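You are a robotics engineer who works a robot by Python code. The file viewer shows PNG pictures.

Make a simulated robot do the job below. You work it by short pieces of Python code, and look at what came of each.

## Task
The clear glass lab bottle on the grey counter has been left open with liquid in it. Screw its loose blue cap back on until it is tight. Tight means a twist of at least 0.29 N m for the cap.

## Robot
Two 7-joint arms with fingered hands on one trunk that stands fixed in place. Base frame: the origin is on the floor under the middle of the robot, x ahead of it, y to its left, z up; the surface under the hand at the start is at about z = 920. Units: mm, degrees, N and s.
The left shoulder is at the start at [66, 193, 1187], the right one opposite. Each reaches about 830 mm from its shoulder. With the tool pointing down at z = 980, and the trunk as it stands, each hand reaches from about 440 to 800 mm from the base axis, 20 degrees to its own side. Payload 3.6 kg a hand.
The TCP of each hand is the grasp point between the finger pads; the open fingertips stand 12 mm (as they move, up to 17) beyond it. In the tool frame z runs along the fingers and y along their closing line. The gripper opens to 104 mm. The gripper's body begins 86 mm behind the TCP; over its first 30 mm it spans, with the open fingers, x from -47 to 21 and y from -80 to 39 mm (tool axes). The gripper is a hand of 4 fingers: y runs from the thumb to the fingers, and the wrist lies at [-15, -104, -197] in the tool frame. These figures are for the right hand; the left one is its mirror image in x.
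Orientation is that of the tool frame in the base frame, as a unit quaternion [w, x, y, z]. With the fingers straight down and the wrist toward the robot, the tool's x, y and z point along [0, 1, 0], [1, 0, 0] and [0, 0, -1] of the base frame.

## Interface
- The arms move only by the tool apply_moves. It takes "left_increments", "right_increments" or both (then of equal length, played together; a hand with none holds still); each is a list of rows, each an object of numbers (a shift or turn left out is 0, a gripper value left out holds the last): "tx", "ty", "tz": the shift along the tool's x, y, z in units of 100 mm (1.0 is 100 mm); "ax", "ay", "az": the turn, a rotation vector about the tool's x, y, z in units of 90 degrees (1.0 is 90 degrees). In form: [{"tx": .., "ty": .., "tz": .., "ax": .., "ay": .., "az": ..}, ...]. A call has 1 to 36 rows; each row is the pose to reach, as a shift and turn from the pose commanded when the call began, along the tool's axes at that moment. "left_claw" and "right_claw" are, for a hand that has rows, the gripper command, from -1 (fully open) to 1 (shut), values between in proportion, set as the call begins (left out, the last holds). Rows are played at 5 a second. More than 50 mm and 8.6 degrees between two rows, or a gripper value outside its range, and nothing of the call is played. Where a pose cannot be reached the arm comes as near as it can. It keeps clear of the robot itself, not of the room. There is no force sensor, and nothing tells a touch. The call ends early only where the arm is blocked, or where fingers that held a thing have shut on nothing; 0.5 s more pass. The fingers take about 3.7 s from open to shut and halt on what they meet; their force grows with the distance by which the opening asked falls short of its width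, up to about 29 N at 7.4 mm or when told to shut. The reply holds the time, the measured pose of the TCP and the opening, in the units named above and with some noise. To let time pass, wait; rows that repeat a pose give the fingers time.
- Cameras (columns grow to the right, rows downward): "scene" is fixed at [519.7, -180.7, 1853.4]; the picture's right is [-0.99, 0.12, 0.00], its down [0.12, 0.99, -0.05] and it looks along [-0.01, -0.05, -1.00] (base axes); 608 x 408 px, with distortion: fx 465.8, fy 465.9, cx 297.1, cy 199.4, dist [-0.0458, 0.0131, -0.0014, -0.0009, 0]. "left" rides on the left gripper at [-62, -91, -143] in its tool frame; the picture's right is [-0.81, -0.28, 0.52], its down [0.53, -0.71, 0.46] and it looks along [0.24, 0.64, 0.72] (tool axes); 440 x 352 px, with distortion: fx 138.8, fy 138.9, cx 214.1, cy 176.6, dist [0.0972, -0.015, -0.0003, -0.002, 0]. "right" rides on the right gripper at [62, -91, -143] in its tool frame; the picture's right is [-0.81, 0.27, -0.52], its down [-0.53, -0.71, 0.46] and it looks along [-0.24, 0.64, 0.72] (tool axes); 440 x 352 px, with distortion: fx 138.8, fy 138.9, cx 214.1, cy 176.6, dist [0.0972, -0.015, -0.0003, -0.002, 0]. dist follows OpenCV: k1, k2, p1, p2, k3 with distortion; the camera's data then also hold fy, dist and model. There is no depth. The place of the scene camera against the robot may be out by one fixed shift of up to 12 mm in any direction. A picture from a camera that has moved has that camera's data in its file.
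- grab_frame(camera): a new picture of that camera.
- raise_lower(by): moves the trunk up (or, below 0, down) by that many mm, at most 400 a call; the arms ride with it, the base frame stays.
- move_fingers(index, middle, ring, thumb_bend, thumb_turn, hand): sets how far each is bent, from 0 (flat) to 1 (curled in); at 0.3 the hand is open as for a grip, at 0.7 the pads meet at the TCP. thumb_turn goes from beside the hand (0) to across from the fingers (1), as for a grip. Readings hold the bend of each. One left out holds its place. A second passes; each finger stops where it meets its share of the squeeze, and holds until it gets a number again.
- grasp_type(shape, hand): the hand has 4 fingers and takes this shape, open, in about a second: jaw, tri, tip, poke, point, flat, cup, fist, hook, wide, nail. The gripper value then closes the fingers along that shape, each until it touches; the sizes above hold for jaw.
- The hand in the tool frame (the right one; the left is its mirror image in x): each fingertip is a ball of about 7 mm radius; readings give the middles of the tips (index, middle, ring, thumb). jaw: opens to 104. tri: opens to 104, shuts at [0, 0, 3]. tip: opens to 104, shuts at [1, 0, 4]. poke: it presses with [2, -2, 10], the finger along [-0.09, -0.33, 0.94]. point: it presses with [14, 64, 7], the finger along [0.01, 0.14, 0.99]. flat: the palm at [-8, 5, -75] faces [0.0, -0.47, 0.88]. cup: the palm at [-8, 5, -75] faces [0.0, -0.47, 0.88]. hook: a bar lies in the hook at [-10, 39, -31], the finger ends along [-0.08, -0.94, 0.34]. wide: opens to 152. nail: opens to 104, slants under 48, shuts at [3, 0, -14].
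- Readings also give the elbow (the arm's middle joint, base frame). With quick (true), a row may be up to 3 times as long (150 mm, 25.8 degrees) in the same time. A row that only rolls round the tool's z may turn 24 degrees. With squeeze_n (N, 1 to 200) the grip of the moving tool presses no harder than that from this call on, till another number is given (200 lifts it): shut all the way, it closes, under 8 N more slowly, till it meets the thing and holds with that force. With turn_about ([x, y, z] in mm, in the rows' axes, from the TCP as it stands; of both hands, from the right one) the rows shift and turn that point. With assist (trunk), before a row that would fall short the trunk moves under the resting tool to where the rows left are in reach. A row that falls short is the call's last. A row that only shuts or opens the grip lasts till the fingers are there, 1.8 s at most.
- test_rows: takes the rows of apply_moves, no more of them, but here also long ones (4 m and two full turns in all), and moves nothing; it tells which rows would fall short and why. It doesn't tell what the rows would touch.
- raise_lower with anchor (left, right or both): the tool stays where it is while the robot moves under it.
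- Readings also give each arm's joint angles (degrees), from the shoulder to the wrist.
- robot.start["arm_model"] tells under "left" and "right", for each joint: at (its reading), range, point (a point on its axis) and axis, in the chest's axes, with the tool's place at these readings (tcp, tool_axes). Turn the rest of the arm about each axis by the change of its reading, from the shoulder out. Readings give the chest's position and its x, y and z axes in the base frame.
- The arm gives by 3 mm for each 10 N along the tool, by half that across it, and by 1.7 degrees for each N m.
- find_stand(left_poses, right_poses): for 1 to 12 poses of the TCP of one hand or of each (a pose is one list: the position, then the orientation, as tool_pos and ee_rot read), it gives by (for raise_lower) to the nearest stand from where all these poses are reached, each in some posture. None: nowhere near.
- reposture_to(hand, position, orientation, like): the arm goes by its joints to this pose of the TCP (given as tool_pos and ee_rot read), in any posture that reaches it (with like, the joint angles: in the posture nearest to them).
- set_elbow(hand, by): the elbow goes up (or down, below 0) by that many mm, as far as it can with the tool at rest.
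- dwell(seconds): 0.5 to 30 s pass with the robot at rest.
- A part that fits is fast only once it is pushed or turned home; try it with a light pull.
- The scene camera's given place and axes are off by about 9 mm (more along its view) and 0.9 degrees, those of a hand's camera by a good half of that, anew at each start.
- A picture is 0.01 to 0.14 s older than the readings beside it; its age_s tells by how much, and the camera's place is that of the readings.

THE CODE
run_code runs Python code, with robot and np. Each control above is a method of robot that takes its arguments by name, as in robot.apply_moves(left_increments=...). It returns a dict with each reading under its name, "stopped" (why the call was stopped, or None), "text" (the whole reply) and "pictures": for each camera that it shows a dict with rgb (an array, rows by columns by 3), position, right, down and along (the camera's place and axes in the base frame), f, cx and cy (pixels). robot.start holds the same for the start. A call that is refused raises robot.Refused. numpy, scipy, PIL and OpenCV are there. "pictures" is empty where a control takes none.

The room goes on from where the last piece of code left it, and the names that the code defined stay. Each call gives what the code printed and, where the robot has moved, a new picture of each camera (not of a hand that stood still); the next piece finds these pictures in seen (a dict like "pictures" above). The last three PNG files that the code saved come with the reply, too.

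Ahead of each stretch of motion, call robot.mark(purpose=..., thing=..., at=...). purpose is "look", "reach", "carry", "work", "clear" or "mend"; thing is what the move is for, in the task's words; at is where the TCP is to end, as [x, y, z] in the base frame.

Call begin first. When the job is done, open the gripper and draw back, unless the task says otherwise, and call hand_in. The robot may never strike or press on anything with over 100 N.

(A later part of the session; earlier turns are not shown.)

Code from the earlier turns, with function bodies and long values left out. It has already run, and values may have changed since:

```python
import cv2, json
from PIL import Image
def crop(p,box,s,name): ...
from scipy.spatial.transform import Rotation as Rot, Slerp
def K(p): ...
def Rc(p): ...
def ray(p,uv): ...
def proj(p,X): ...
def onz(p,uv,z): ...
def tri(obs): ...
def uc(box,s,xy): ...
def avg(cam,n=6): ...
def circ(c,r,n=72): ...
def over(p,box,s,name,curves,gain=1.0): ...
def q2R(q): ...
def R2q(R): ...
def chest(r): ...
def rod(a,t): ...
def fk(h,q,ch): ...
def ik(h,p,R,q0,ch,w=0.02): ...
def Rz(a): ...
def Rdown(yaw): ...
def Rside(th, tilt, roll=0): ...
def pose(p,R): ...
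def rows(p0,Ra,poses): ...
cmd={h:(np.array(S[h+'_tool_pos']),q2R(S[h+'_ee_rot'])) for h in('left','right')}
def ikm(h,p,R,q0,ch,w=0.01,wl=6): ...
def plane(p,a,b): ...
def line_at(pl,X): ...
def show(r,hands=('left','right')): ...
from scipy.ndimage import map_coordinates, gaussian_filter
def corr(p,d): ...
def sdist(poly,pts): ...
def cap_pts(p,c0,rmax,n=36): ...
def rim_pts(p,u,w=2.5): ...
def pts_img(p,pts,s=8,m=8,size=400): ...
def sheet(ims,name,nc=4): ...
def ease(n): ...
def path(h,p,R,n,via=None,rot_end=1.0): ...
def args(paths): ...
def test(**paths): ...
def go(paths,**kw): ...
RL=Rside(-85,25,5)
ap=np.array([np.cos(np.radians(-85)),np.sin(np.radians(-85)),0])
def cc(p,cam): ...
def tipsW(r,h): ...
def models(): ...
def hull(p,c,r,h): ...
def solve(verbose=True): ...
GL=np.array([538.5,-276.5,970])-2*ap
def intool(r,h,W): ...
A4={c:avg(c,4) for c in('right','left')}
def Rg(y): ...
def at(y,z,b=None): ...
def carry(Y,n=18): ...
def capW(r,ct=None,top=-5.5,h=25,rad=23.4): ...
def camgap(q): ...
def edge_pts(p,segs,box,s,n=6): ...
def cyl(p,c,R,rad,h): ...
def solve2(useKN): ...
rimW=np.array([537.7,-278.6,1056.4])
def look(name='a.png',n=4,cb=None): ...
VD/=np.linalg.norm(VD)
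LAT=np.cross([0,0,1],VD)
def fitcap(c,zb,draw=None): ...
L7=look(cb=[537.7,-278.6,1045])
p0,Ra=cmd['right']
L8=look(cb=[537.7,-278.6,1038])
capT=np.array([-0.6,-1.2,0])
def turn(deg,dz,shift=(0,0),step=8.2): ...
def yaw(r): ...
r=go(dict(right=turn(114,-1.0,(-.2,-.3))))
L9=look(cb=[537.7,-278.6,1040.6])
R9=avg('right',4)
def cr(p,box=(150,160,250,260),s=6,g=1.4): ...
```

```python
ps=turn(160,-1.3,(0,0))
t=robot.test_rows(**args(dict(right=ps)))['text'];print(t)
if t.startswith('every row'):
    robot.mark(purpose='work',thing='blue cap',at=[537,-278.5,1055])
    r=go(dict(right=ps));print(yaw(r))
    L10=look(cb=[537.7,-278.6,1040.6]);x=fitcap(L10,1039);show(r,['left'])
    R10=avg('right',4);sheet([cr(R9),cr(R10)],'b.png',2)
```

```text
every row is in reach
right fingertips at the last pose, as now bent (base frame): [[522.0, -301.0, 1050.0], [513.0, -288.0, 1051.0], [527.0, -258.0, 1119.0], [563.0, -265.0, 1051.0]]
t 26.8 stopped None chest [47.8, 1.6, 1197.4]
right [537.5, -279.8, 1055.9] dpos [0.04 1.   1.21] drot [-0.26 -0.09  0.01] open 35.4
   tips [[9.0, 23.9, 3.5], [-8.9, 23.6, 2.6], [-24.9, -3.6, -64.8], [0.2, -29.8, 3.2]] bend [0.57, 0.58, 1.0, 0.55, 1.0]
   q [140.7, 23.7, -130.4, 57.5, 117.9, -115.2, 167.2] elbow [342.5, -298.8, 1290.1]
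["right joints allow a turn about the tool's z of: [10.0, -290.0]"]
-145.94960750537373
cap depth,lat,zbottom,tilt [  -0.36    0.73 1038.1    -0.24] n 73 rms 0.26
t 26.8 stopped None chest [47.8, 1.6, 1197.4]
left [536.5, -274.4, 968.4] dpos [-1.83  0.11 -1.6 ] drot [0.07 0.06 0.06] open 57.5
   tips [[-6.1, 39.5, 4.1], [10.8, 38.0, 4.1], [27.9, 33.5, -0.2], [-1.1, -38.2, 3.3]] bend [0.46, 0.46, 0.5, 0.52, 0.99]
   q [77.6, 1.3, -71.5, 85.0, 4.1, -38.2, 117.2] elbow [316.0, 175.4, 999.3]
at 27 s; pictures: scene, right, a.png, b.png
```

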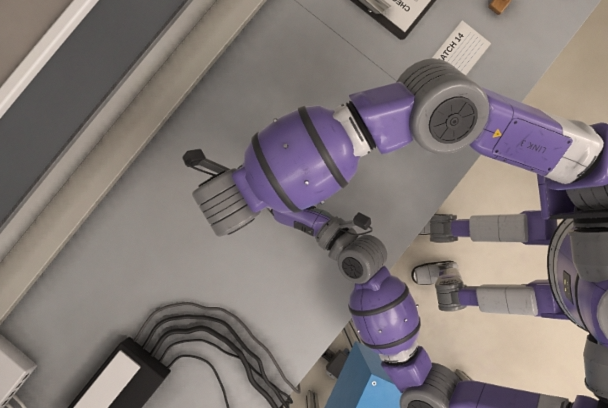

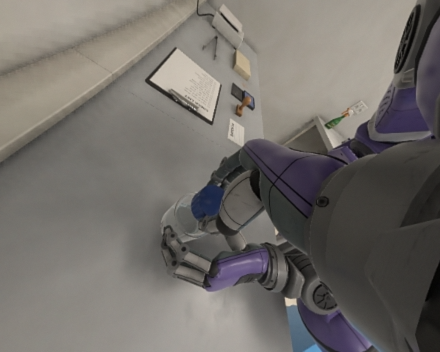

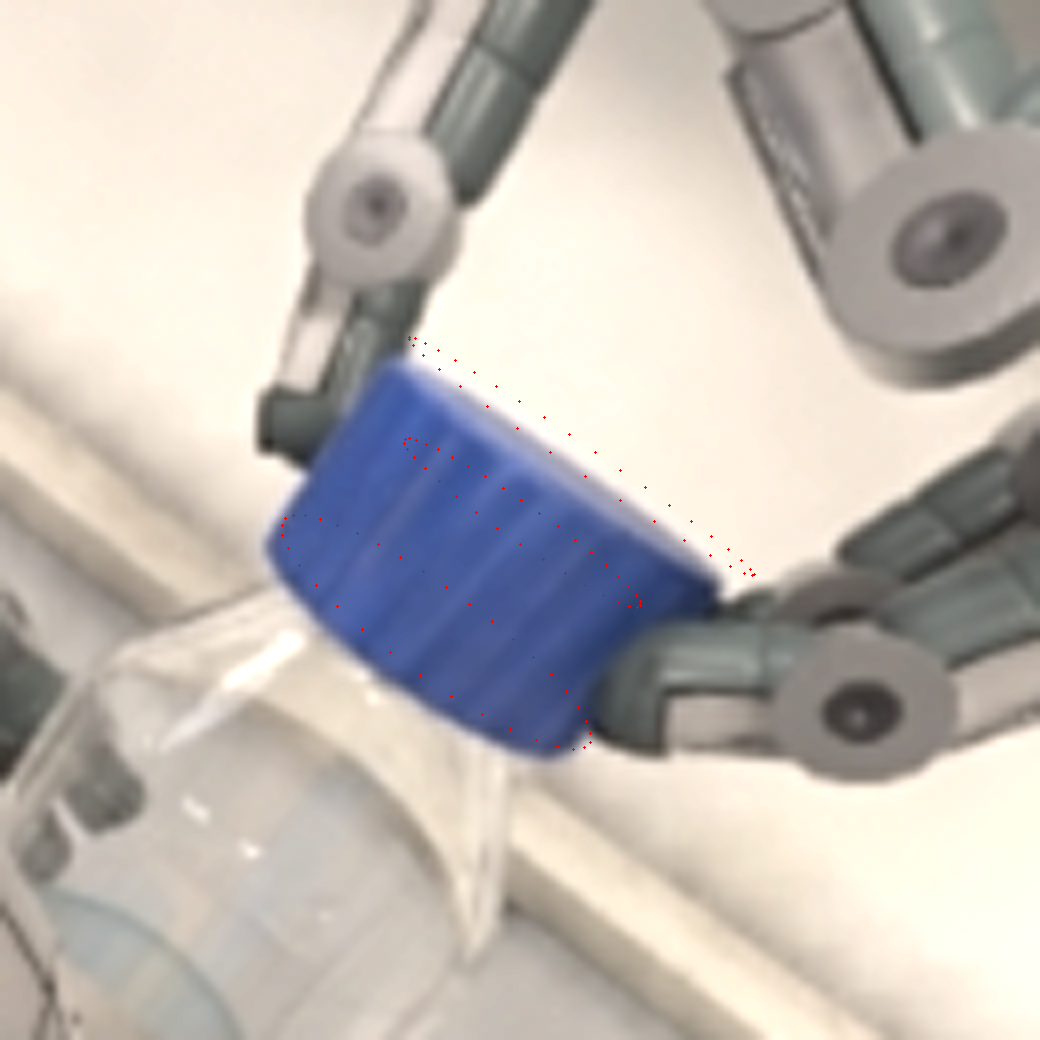

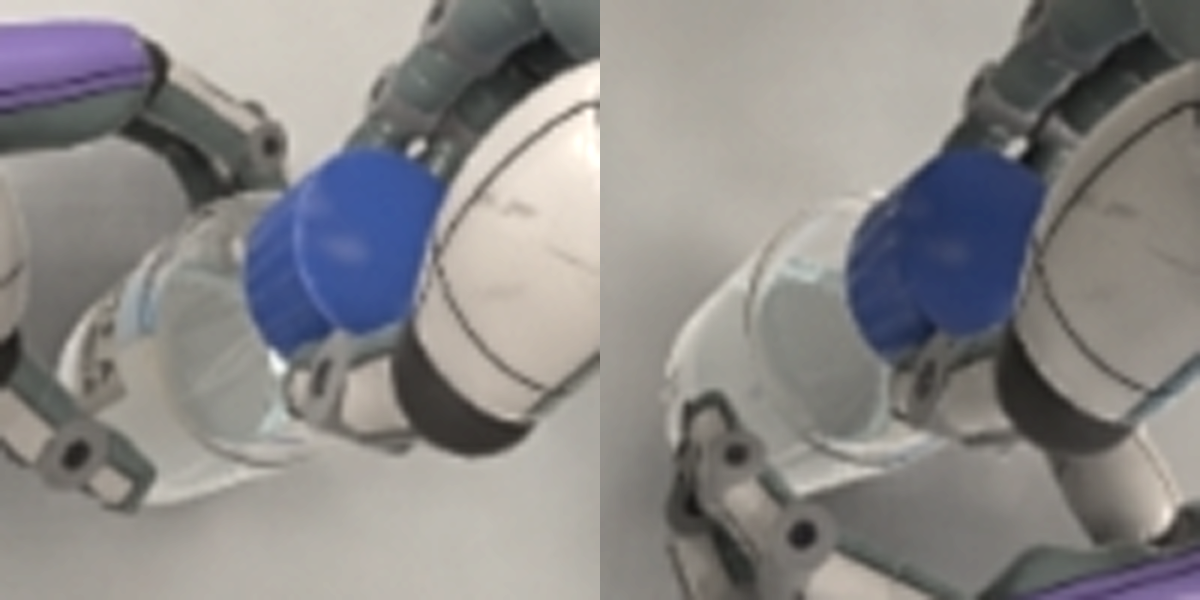

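```python
robot.mark(purpose='work',thing='blue cap',at=[538.5,-278,1055])
r=go(dict(right=[cmd['right']]),right_claw=-0.35)
p0,Ra=cmd['right']
steps=np.r_[6,11,[15.5]*12,9];a=np.cumsum(steps);print(a)
CX=np.array([538.0,-279.3])
G2=(np.r_[CX,1055.7]-Rdown(70)@capT,Rdown(70))
ps=[(p0,Ra@Rz(-v)) for v in a]+[G2]
t=robot.test_rows(**args(dict(right=ps)))['text'];print(t,p0,G2[0])
if t.startswith('every row') and r['right_opening']>62:
    r=go(dict(right=ps));print(yaw(r))
    L11=look(cb=[537.7,-278.6,1038.1]);x=fitcap(L11,1038)
    R11=avg('right',4);over(cc(R11,'right'),(150,150,260,260),8,'b.png',[circ([538,-278.3,1038.1],23.55,36),circ([538,-278.3,1063.1],23.55,36)],1.4)
```

```text
t 28.1 stopped None chest [47.9, 1.4, 1197.3]
right [537.9, -281.9, 1053.7] dpos [ 0.44 -1.1  -0.99] drot [-0.16 -0.15  0.16] open 69.7
   tips [[9.4, 42.0, 4.1], [-9.3, 41.4, 3.3], [-24.8, -7.2, -56.2], [0.0, -44.5, 2.7]] bend [0.43, 0.43, 0.96, 0.43, 0.99]
   q [140.6, 23.8, -130.3, 57.7, 117.8, -115.0, 167.2] elbow [342.5, -298.8, 1290.1]
["right joints allow a turn about the tool's z of: [10.0, -290.0]"]
[  6.   17.   32.5  48.   63.5  79.   94.5 110.  125.5 141.  156.5 172.  187.5 203.  212. ]
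right hand would fall short: row 13, 14, 15, 16 (row 13: joint 3, 6, 7 at its end (1 is at the shoulder); short by 1.0 mm and 155.0 degrees; another posture of the arm reaches the last pose; with assist the robot looks for a place from which the rows are in reach)
right fingertips at the last pose, as now bent (base frame): [[544.0, -236.0, 1051.0], [561.0, -242.0, 1052.0], [559.0, -293.0, 1111.0], [523.0, -319.0, 1052.0]] [ 537.46 -280.8  1054.69] [ 537.85 -277.97 1055.7 ]
at 28 s; pictures: scene, right
```

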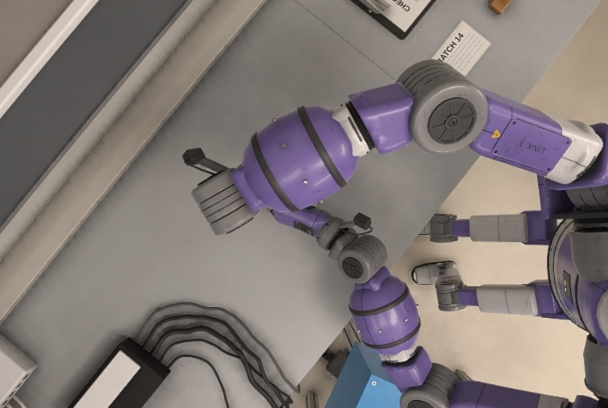

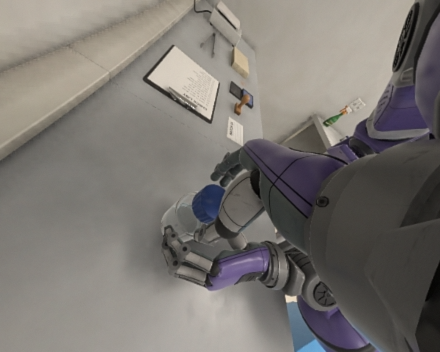

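```python
def rows(p0,Ra,poses):
    out=[];prev=np.zeros(3)
    for p,R in poses:
        t=Ra.T@(np.array(p)-p0)/100;a=np.degrees(Rot.from_matrix(Ra.T@R).as_rotvec());m=np.linalg.norm(a)
        if m>1e-6:
            b=a*(m-360)/m
            if np.linalg.norm(b-prev)<np.linalg.norm(a-prev): a=b
        prev=a;a=(a/90).round(7);t=t.round(7)
        out.append(dict(tx=float(t[0]),ty=float(t[1]),tz=float(t[2]),ax=float(a[0]),ay=float(a[1]),az=float(a[2])))
    return out
CX=np.array([538.3,-278.5])
G2=(np.r_[CX,1055.7]-Rdown(70)@capT,Rdown(70))
ps=[(p0,Ra@Rz(-v)) for v in np.cumsum(steps)]+[G2]
t=robot.test_rows(**args(dict(right=ps)))['text'];print(t,p0,G2[0])
if t.startswith('every row'):
    r=go(dict(right=ps));print(yaw(r))
    L11=look(cb=[537.7,-278.6,1038.1]);x=fitcap(L11,1038)
    R11=avg('right',4);over(cc(R11,'right'),(150,150,260,260),8,'b.png',[circ([538,-278.3,1038.1],23.55,36),circ([538,-278.3,1063.1],23.55,36)],1.4)
```

```text
every row is in reach
right fingertips at the last pose, as now bent (base frame): [[544.0, -235.0, 1051.0], [561.0, -241.0, 1052.0], [559.0, -292.0, 1111.0], [523.0, -319.0, 1052.0]] [ 537.46 -280.8  1054.69] [ 538.15 -277.17 1055.7 ]
t 31.7 stopped None chest [48.5, 0.2, 1194.9]
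right [538.8, -278.1, 1054.5] dpos [ 0.65 -0.93 -1.2 ] drot [0.04 0.23 0.08] open 70.4
   tips [[9.4, 42.0, 4.1], [-9.3, 41.4, 3.3], [-24.8, -7.2, -56.2], [0.0, -44.5, 2.7]] bend [0.43, 0.43, 0.95, 0.43, 0.99]
   q [133.3, 61.0, -102.4, 81.5, 127.1, -70.4, -54.4] elbow [235.5, -451.5, 1231.5]
["right joints allow a turn about the tool's z of: [230.0, -90.0]"]
70.07704488675824
cap depth,lat,zbottom,tilt [  -1.01    0.14 1037.96    0.09] n 102 rms 0.28
at 32 s; pictures: scene, right, a.png, b.png
```

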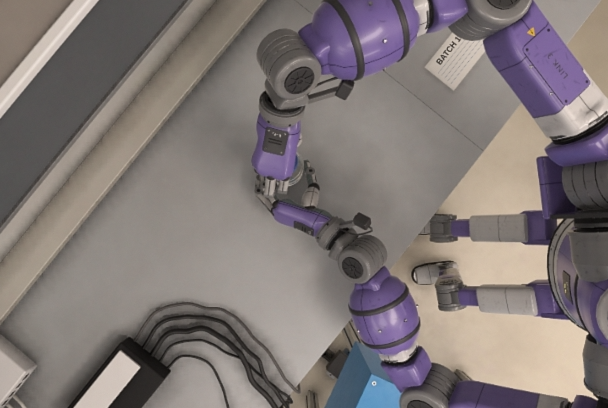

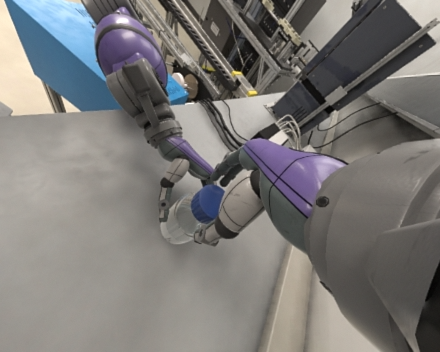

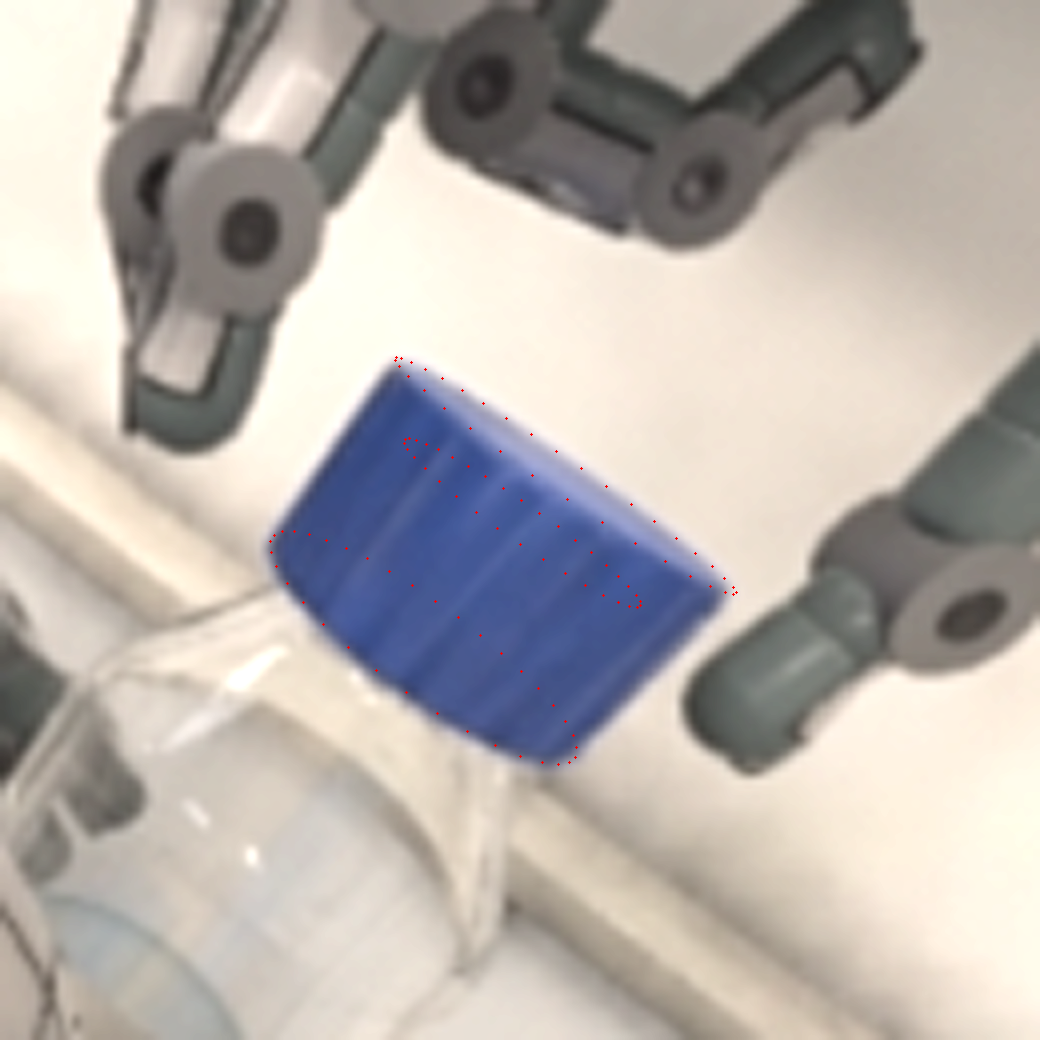

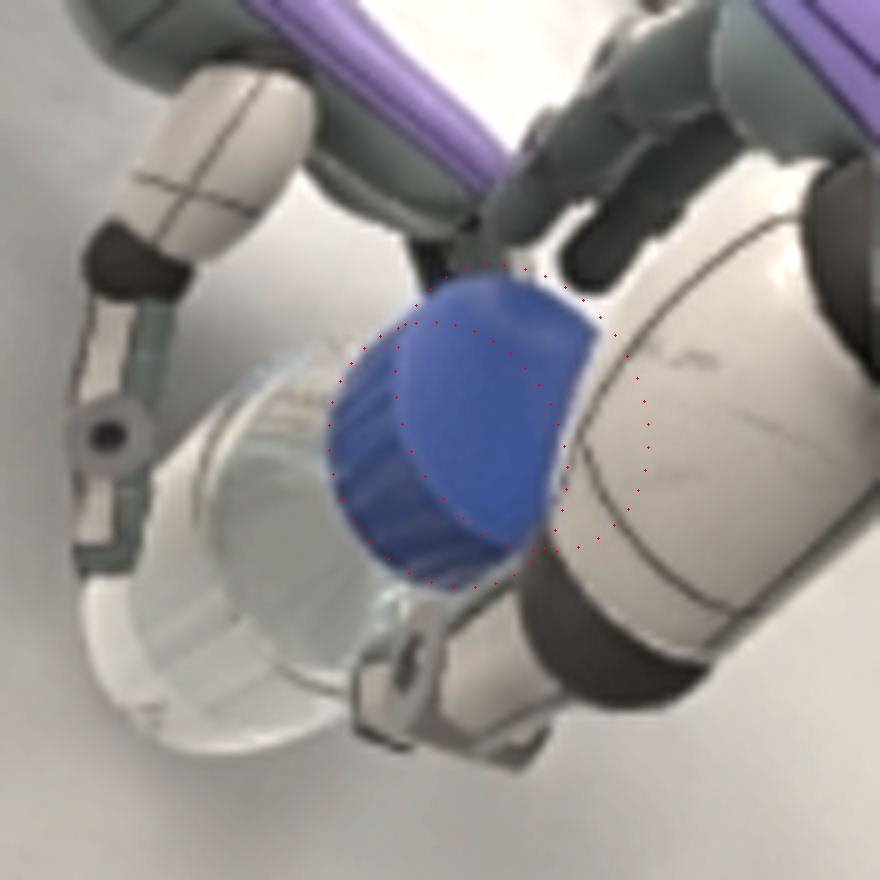

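```python
robot.mark(purpose='work',thing='blue cap',at=[538.5,-278,1054])
r=go(dict(right=[cmd['right']]),right_claw=1,squeeze_n=20)
R12=avg('right',4);L12=look('c.png');r12=r
r=go(dict(right=turn(73,-0.9)));print(yaw(r));r13=r
L13=look(cb=[537.7,-278.6,1038.1]);x=fitcap(L13,1038);show(r,['left'])
R13=avg('right',4);sheet([cr(R12),cr(R13)],'b.png',2)
```

```text
t 33.8 stopped None chest [48.4, 0.1, 1194.9]
right [538.7, -278.4, 1054.1] dpos [ 0.55 -1.23 -1.6 ] drot [-0.07  0.25 -0.04] open 37.2
   tips [[8.3, 24.8, 4.2], [-9.2, 25.1, 2.8], [-24.9, -6.6, -62.1], [0.3, -28.8, 3.5]] bend [0.56, 0.57, 0.99, 0.55, 1.0]
   q [133.3, 61.0, -102.4, 81.6, 126.9, -70.4, -54.1] elbow [235.5, -451.5, 1231.5]
["right joints allow a turn about the tool's z of: [230.0, -90.0]"]
t 36.0 stopped None chest [48.6, 0.3, 1194.7]
right [539.5, -279.3, 1054.0] dpos [-0.03 -1.34 -0.8 ] drot [-0.08  0.08 -0.08] open 36.8
   tips [[9.5, 23.9, 4.3], [-9.4, 24.5, 3.6], [-25.0, -5.2, -65.7], [0.3, -28.8, 3.5]] bend [0.56, 0.57, 1.0, 0.55, 1.0]
   q [147.6, 65.4, -115.6, 111.8, 73.5, -63.8, 53.7] elbow [205.7, -464.1, 1255.6]
["right joints allow a turn about the tool's z of: [150.0, -150.0]"]
-3.078862989925839
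cap depth,lat,zbottom,tilt [  -2.76    0.03 1037.58   -0.31] n 56 rms 0.42
t 36.0 stopped None chest [48.6, 0.3, 1194.7]
left [536.3, -274.3, 968.4] dpos [-2.03  0.21 -1.6 ] drot [0.07 0.06 0.06] open 57.5
   tips [[-5.9, 38.7, 4.0], [10.8, 38.0, 4.1], [27.4, 33.2, 0.3], [0.5, -39.4, 3.1]] bend [0.46, 0.46, 0.5, 0.52, 1.0]
   q [77.8, 1.4, -71.5, 85.3, 4.3, -38.4, 117.1] elbow [315.7, 175.3, 995.9]
at 36 s; pictures: scene, right, c.png, a.png, b.png
```

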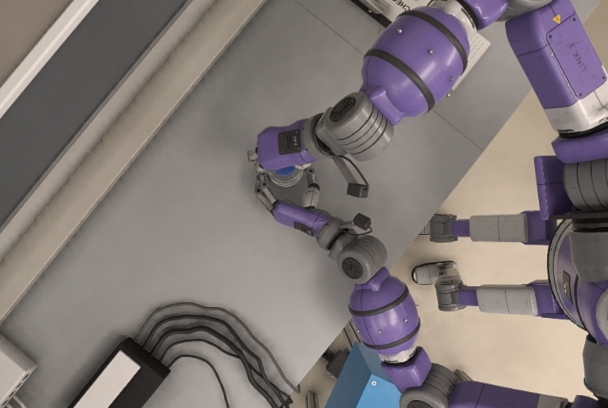

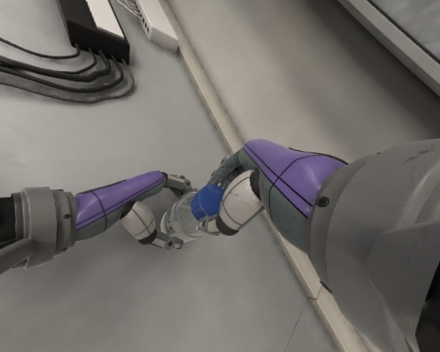

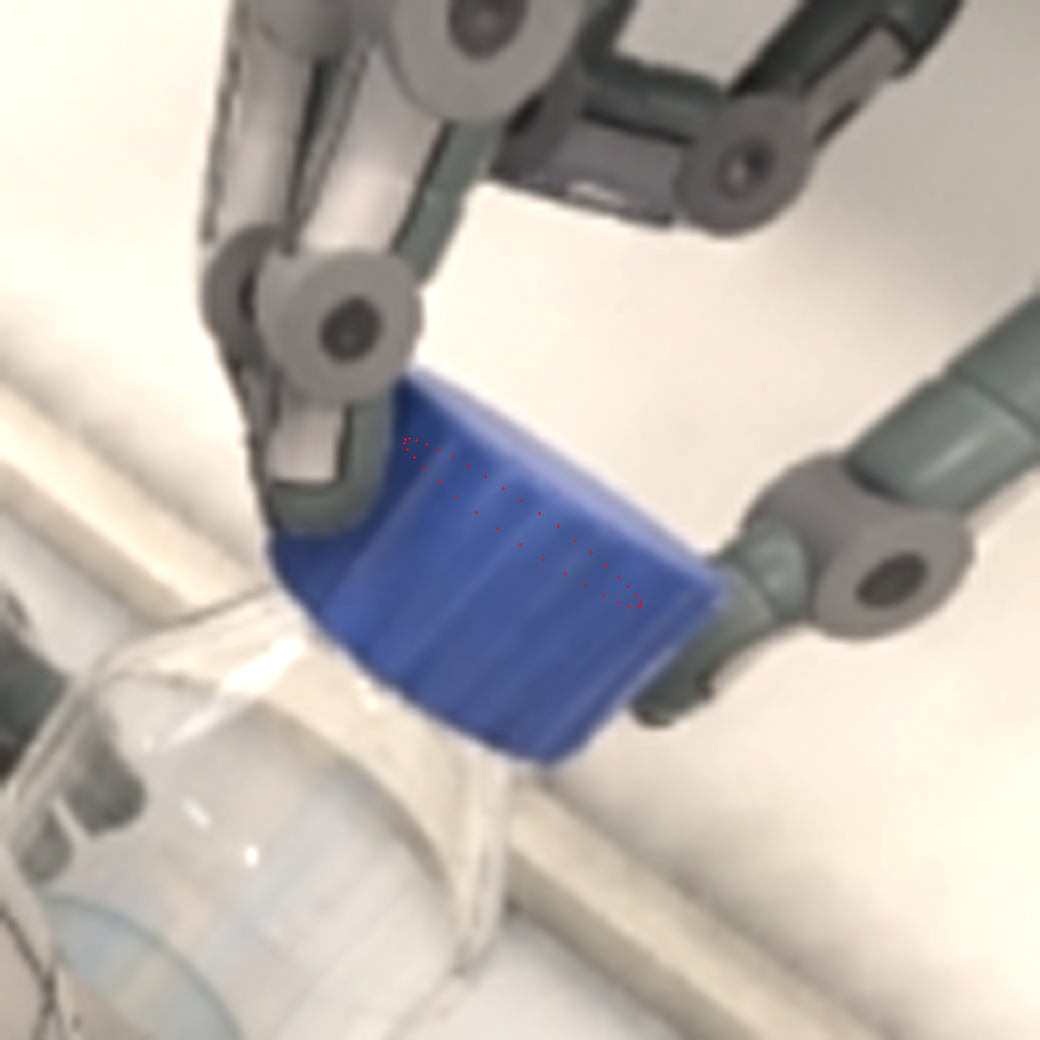

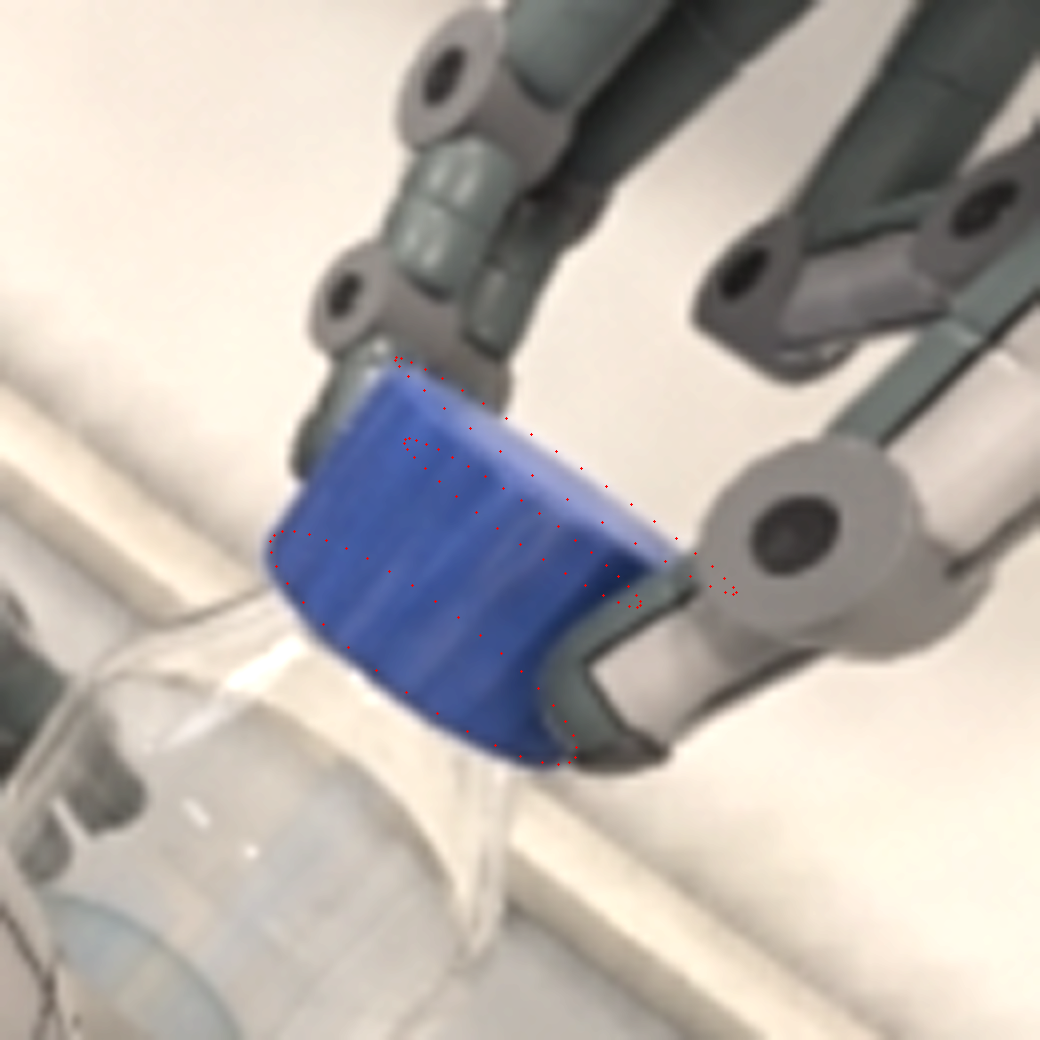

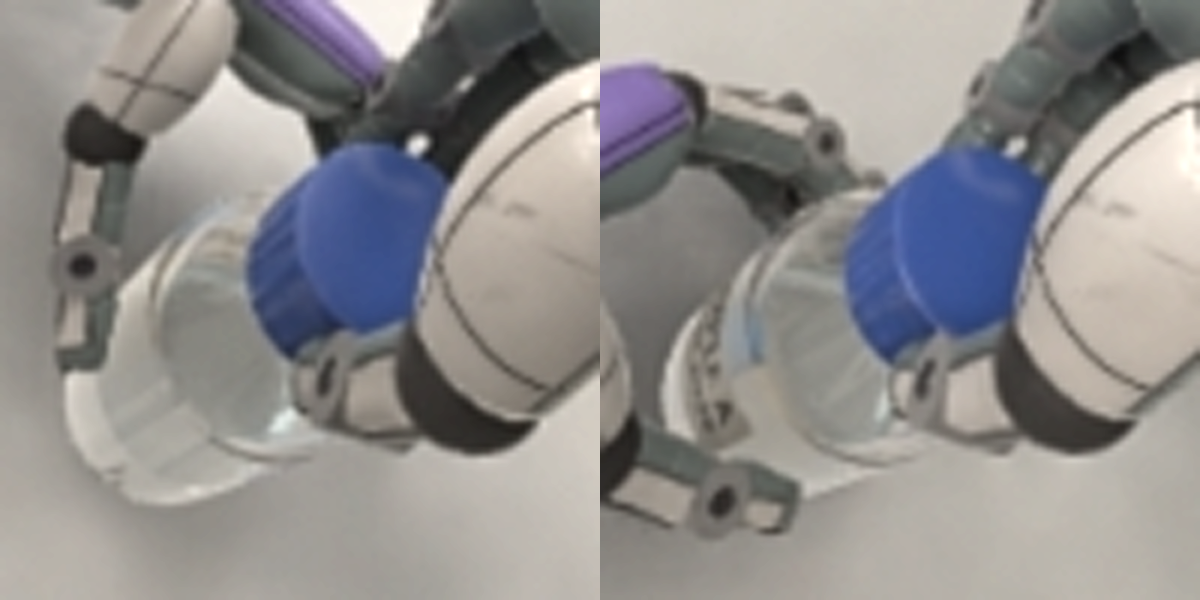

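```python
r=go(dict(right=turn(73,-0.9)));print(yaw(r));r14=r
L14=look(cb=[537.7,-278.6,1038.1]);x=fitcap(L14,1037);show(r,['left'])
R14=avg('right',4);sheet([cr(R13),cr(R14)],'b.png',2)
```

```text
t 38.3 stopped None chest [49.7, 0.8, 1196.7]
right [537.5, -279.6, 1053.2] dpos [-1.67 -0.08 -0.7 ] drot [-0.21 -0.14  0.25] open 35.3
   tips [[9.5, 23.9, 4.3], [-8.1, 24.7, 5.1], [-25.0, -5.2, -65.7], [-3.0, -29.4, 2.9]] bend [0.57, 0.57, 1.0, 0.58, 1.0]
   q [144.1, 41.9, -117.0, 98.4, 78.9, -101.9, 125.2] elbow [293.6, -382.3, 1290.3]
["right joints allow a turn about the tool's z of: [80.0, -220.0]"]
-75.75014722425338
cap depth,lat,zbottom,tilt [  -1.      0.33 1036.41    0.12] n 51 rms 0.17
t 38.3 stopped None chest [49.7, 0.8, 1196.7]
left [536.1, -274.3, 968.5] dpos [-2.23  0.21 -1.5 ] drot [ 0.01  0.04 -0.12] open 57.5
   tips [[-5.9, 38.7, 4.0], [10.8, 38.0, 4.1], [27.4, 33.2, 0.3], [0.5, -39.4, 3.1]] bend [0.46, 0.46, 0.5, 0.52, 1.0]
   q [77.7, 1.5, -71.6, 85.0, 4.5, -38.0, 117.0] elbow [316.8, 173.5, 997.3]
at 38 s; pictures: scene, right, a.png, b.png
```

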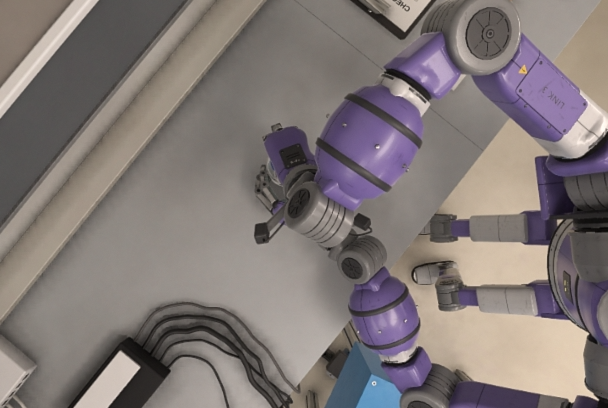

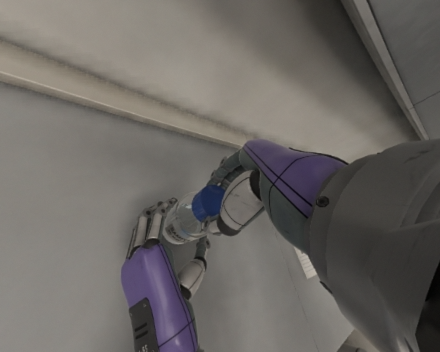

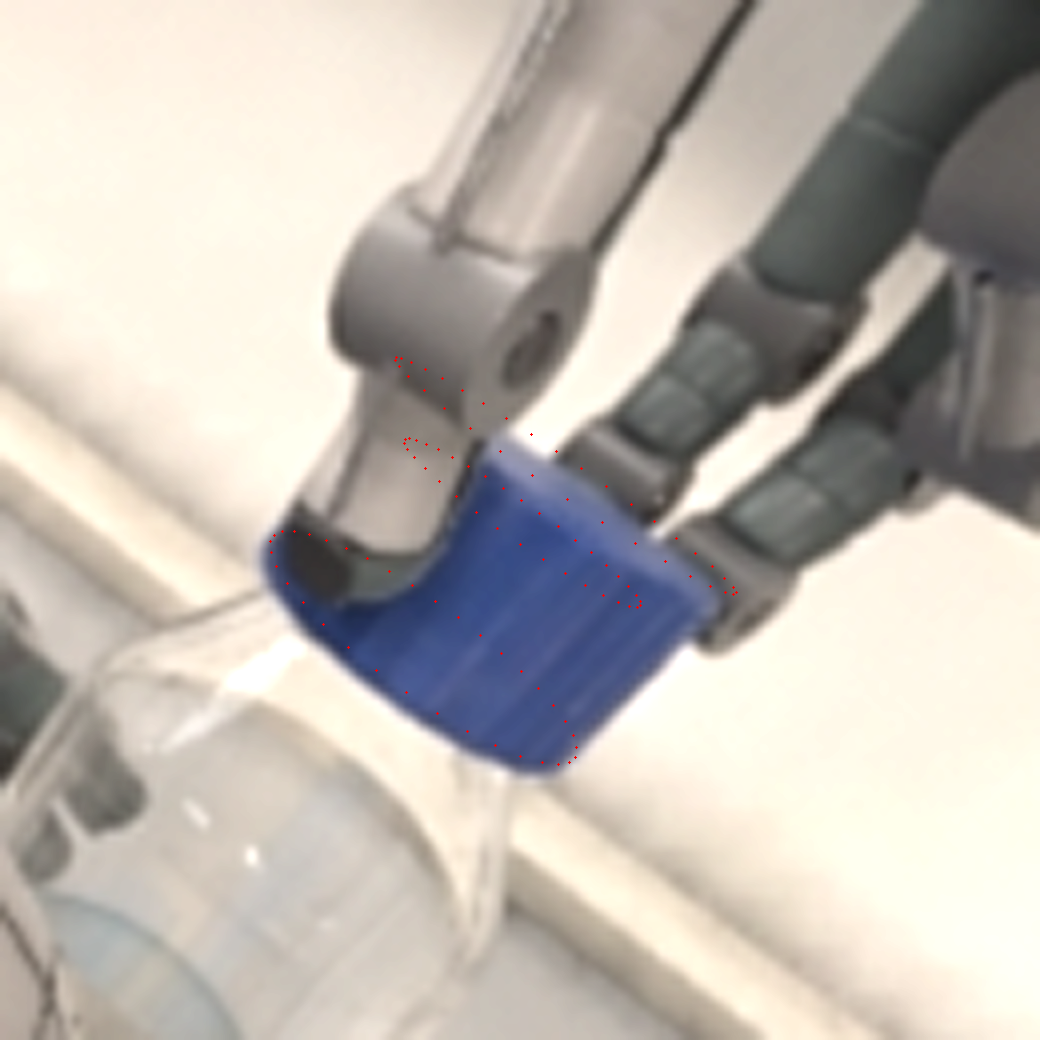

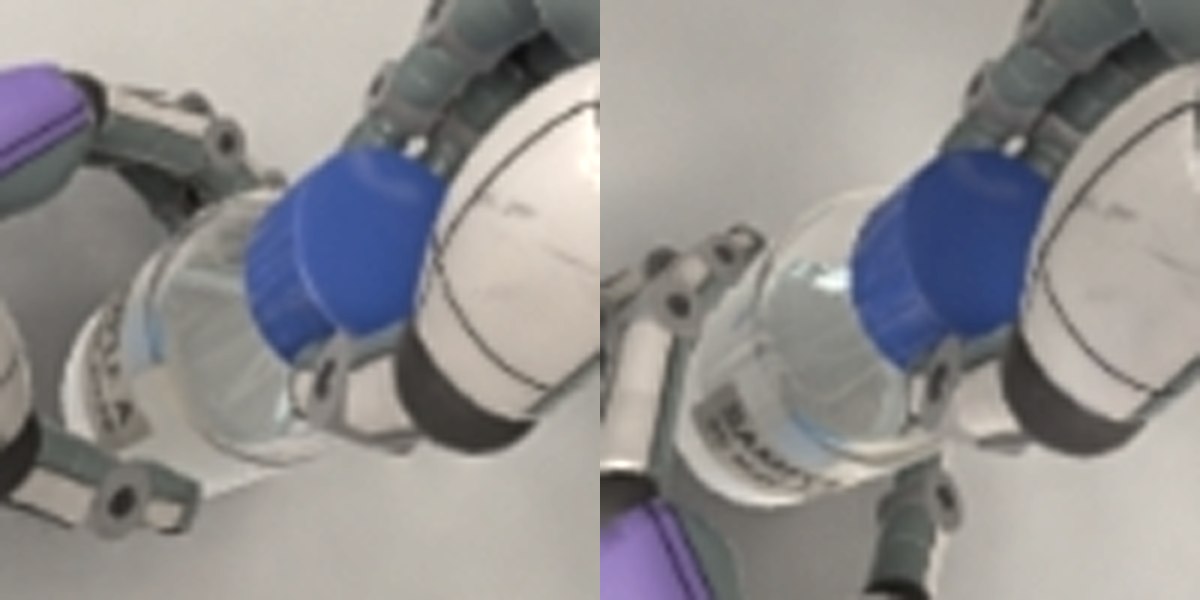

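```python
r=go(dict(right=turn(24,-0.2,step=5)));print(yaw(r));r15=r
L15=look(cb=[537.7,-278.6,1036.4]);x=fitcap(L15,1036.4);show(r,['left'])
R15=avg('right',6);sheet([cr(R14,g=1.8),cr(R15,g=1.8)],'b.png',2)
```

```text
t 39.8 stopped None chest [48.4, 0.2, 1195.4]
right [537.2, -279.8, 1053.0] dpos [-1.48 -0.01 -0.7 ] drot [-0.23  0.02  0.94] open 34.8
   tips [[9.5, 23.9, 4.3], [-9.3, 25.3, 4.4], [-25.0, -5.2, -65.7], [-4.3, -29.1, 3.0]] bend [0.57, 0.56, 1.0, 0.58, 1.0]
   q [143.1, 34.8, -119.6, 86.1, 90.0, -108.3, 141.0] elbow [314.0, -351.7, 1293.7]
["right joints allow a turn about the tool's z of: [60.0, -250.0]"]
-99.0610772166035
cap depth,lat,zbottom,tilt [  -1.78    0.59 1036.16    0.25] n 59 rms 0.29
t 39.8 stopped None chest [48.4, 0.2, 1195.4]
left [535.6, -275.9, 969.4] dpos [-2.73 -1.39 -0.6 ] drot [ 0.04  0.24 -1.02] open 57.9
   tips [[-5.9, 38.8, 3.6], [10.8, 38.0, 4.1], [28.4, 33.6, -1.1], [0.2, -37.7, 3.4]] bend [0.46, 0.46, 0.5, 0.52, 1.0]
   q [78.3, 1.8, -71.9, 85.0, 5.7, -37.2, 116.5] elbow [316.0, 174.8, 1002.8]
at 40 s; pictures: scene, right, a.png, b.png
```

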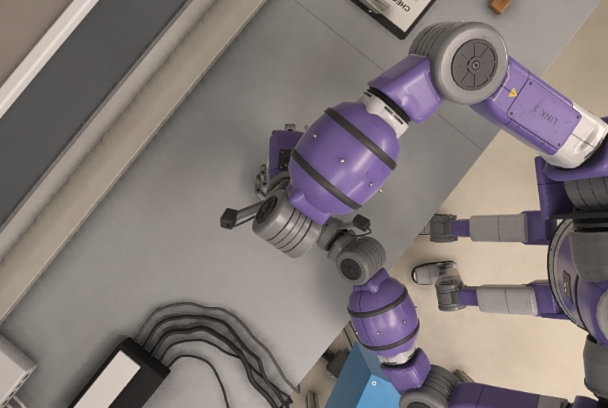

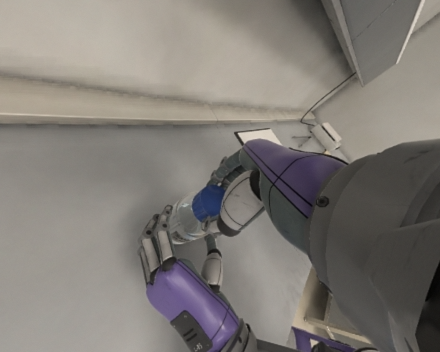

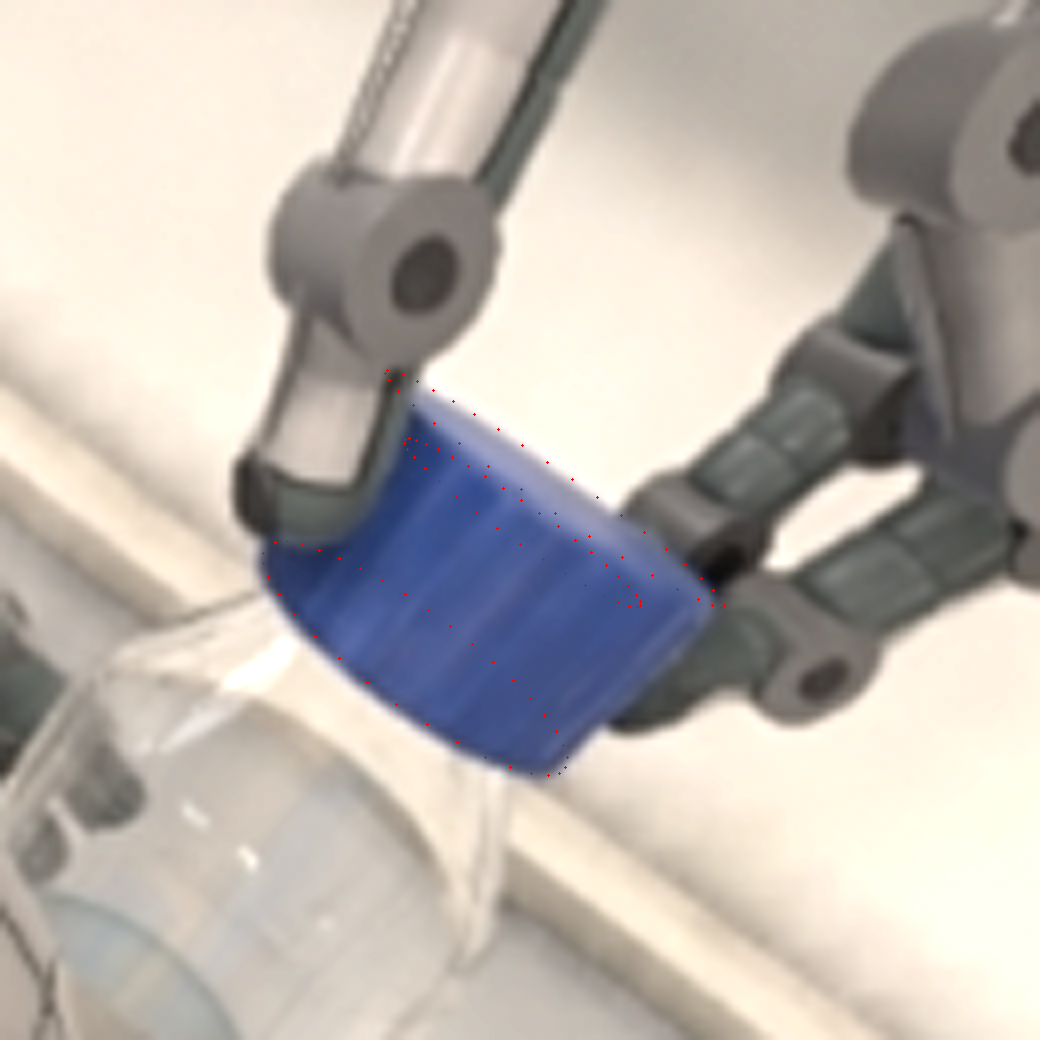

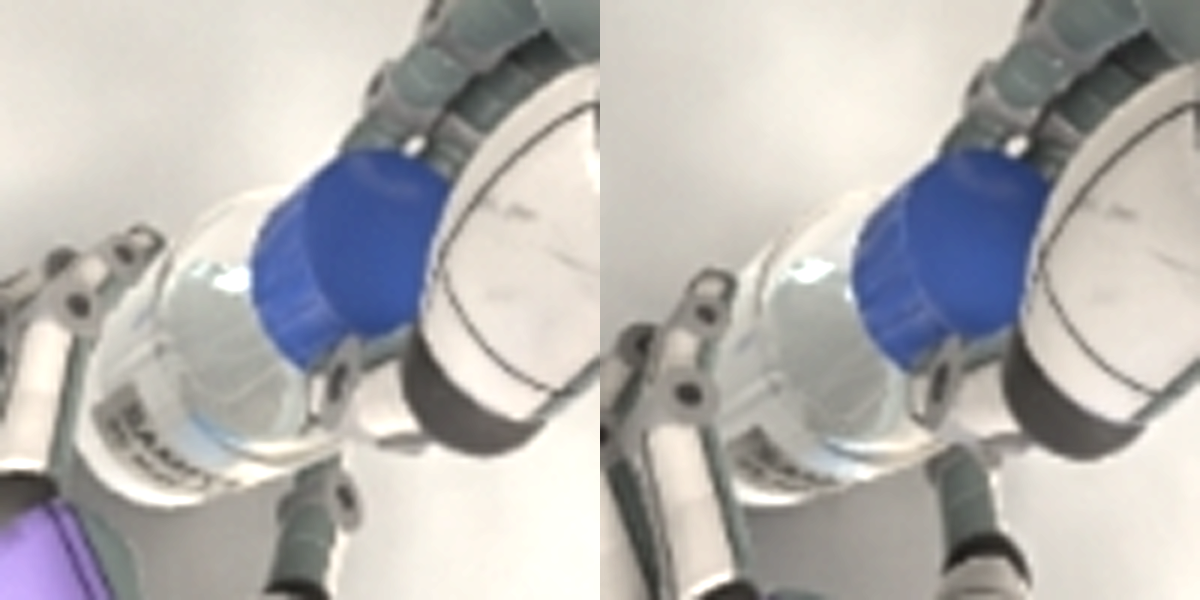

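```python
robot.mark(purpose='clear',thing='blue cap',at=[500,-350,1160])
r=go(dict(right=[cmd['right']]),right_claw=-0.6);r16=r
L16=look(cb=[537.7,-278.6,1036.2],n=6);x=fitcap(L16,1036.2);show(r,['left'])
def unwrap(c,zb):
    a0=np.degrees(np.arctan2(-VD[1],-VD[0]));a=np.radians(a0+np.arange(-70,70.01,.125));z=np.linspace(zb+22,zb+2,120)
    Aa,Z=np.meshgrid(a,z);cen=rimW-1.0*VD+0.3*LAT
    u=proj(c,np.c_[cen[0]+23.55*np.cos(Aa.ravel()),cen[1]+23.55*np.sin(Aa.ravel()),Z.ravel()])
    im=c['rgb'].astype(float);v=map_coordinates(im[...,0]/im[...,2],u.T[::-1],order=3).reshape(Aa.shape)
    return np.clip((v-np.median(v))*900+128,0,255).astype(np.uint8)
Image.fromarray(np.vstack([unwrap(L14,1036.4),unwrap(L15,1036.2),unwrap(L16,1036.2)])).save('b.png')
```

```text
t 41.4 stopped None chest [48.5, 0.2, 1195.4]
right [537.4, -279.8, 1053.0] dpos [-1.28 -0.01 -0.7 ] drot [-0.22  0.13  0.02] open 82.2
   tips [[9.5, 49.1, 3.9], [-9.3, 48.2, 3.8], [-25.0, -6.9, -56.1], [-0.1, -50.5, 3.9]] bend [0.38, 0.38, 0.95, 0.39, 0.99]
   q [142.9, 34.5, -119.6, 85.5, 90.4, -108.7, 141.5] elbow [315.7, -348.3, 1293.9]
["right joints allow a turn about the tool's z of: [60.0, -250.0]"]
cap depth,lat,zbottom,tilt [  -0.87    0.45 1036.31   -0.13] n 90 rms 0.16
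t 41.4 stopped None chest [48.5, 0.2, 1195.4]
left [537.2, -275.7, 969.4] dpos [-1.13 -1.19 -0.6 ] drot [-0.1  -0.07 -0.15] open 57.9
   tips [[-5.9, 38.8, 3.6], [12.0, 37.7, 3.7], [28.1, 34.2, -0.6], [-1.7, -38.3, 3.2]] bend [0.46, 0.46, 0.5, 0.52, 0.99]
   q [77.7, 1.4, -71.5, 85.1, 4.2, -38.1, 117.0] elbow [316.1, 175.3, 997.9]
at 41 s; pictures: scene, right, a.png, b.png
```

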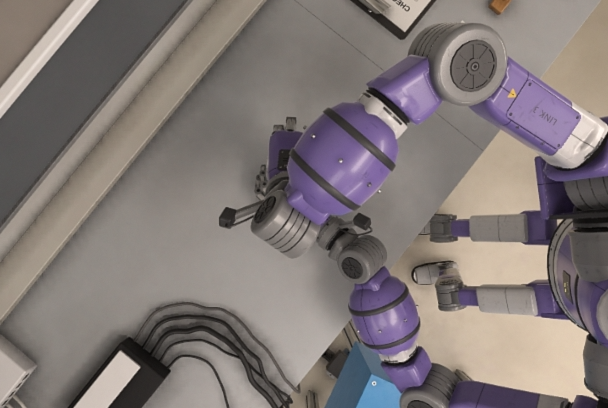

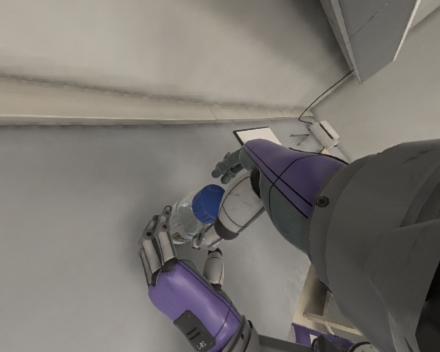

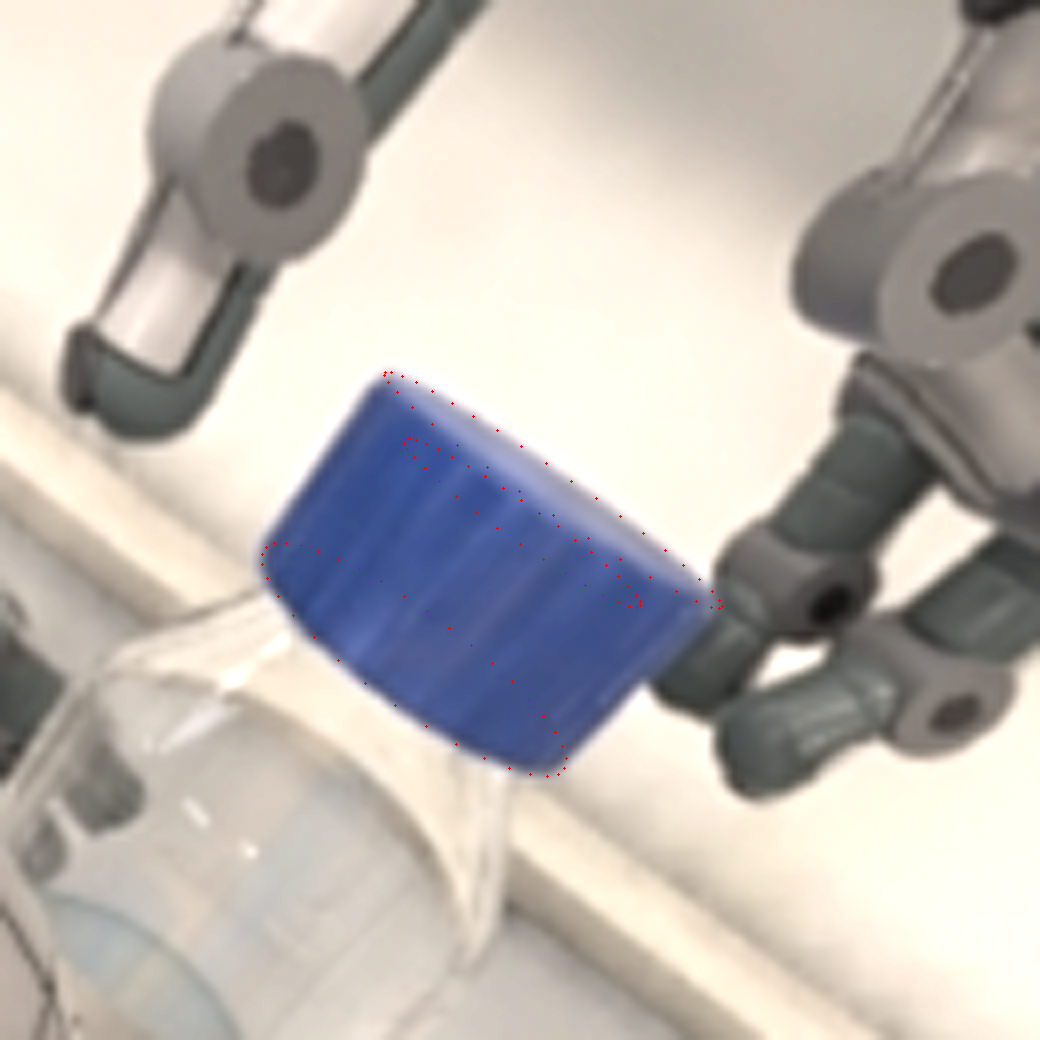

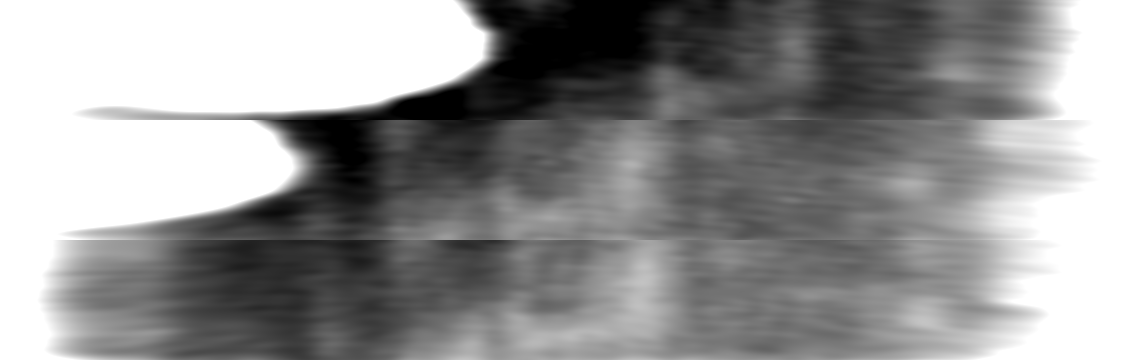

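```python
p0,Ra=cmd['right']
ER=np.array([500,-370,1190.]);EL=GL-135*ap+[0,0,55]
pr=path('right',ER,Rdown(-30),15,via=[p0+[0,0,110]])
pr=[(p,Ra if i<2 else Rz(70*ease(13)[i-2])@Ra) for i,(p,_) in enumerate(pr)]
pl=[cmd['left']]*6+path('left',EL,RL,9,via=[GL-70*ap+[0,0,8]])
t=robot.test_rows(**args(dict(left=pl,right=pr)))['text'];print(t)
if t.startswith('every row'):
    robot.mark(purpose='clear',thing='glass lab bottle with its blue cap',at=[float(v) for v in ER])
    r=go(dict(left=pl,right=pr),left_claw=-1,right_claw=-1)
    AF={c:avg(c,5) for c in('scene','right','left')}
    cur=[circ([537.7,-278.6,1036.2],23.55,36),circ([537.7,-278.6,1061.2],23.55,36),circ([537.7,-278.6,919],33,36)]
    over(cc(AF['left'],'left'),(210,140,330,280),7,'a.png',cur,1.5)
    over(cc(AF['scene'],'scene'),(230,110,340,230),7,'b.png',cur,1.3)
```

```text
every row is in reach
left fingertips at the last pose, as now bent (base frame): [[565.0, -145.0, 1031.0], [565.0, -137.0, 1015.0], [561.0, -126.0, 1002.0], [488.0, -145.0, 1021.0]]
right fingertips at the last pose, as now bent (base frame): [[547.0, -387.0, 1185.0], [537.0, -402.0, 1185.0], [481.0, -388.0, 1246.0], [457.0, -345.0, 1186.0]]
t 44.8 stopped None chest [48.2, 0.4, 1195.3]
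left [525.8, -140.0, 1024.4] dpos [-0.76  0.02 -0.6 ] drot [-0.1   0.01 -0.01] open 97.9
   tips [[-6.2, 56.2, 2.7], [10.7, 58.6, 4.4], [28.4, 59.7, -0.5], [-1.3, -60.0, 2.3]] bend [0.31, 0.3, 0.3, 0.34, 0.97]
   q [82.1, 26.4, -69.1, 111.3, 18.0, -42.3, 115.9] elbow [312.0, 307.2, 1029.2]
right [498.4, -369.4, 1190.8] dpos [-1.6  0.6  0.8] drot [-0.45 -0.13 -0.16] open 102.3
   tips [[9.4, 58.5, 3.0], [-9.3, 59.1, 2.9], [-25.2, -7.5, -55.1], [0.1, -60.0, 1.9]] bend [0.3, 0.3, 0.95, 0.33, 0.97]
   q [153.3, 68.8, -97.3, 104.5, 75.6, -96.2, 60.0] elbow [179.9, -473.2, 1267.4]
["left joints allow a turn about the tool's z of: [350.0, -130.0]", "right joints allow a turn about the tool's z of: [90.0, -130.0]"]
at 52 s; pictures: scene, right, left, a.png, b.png
```

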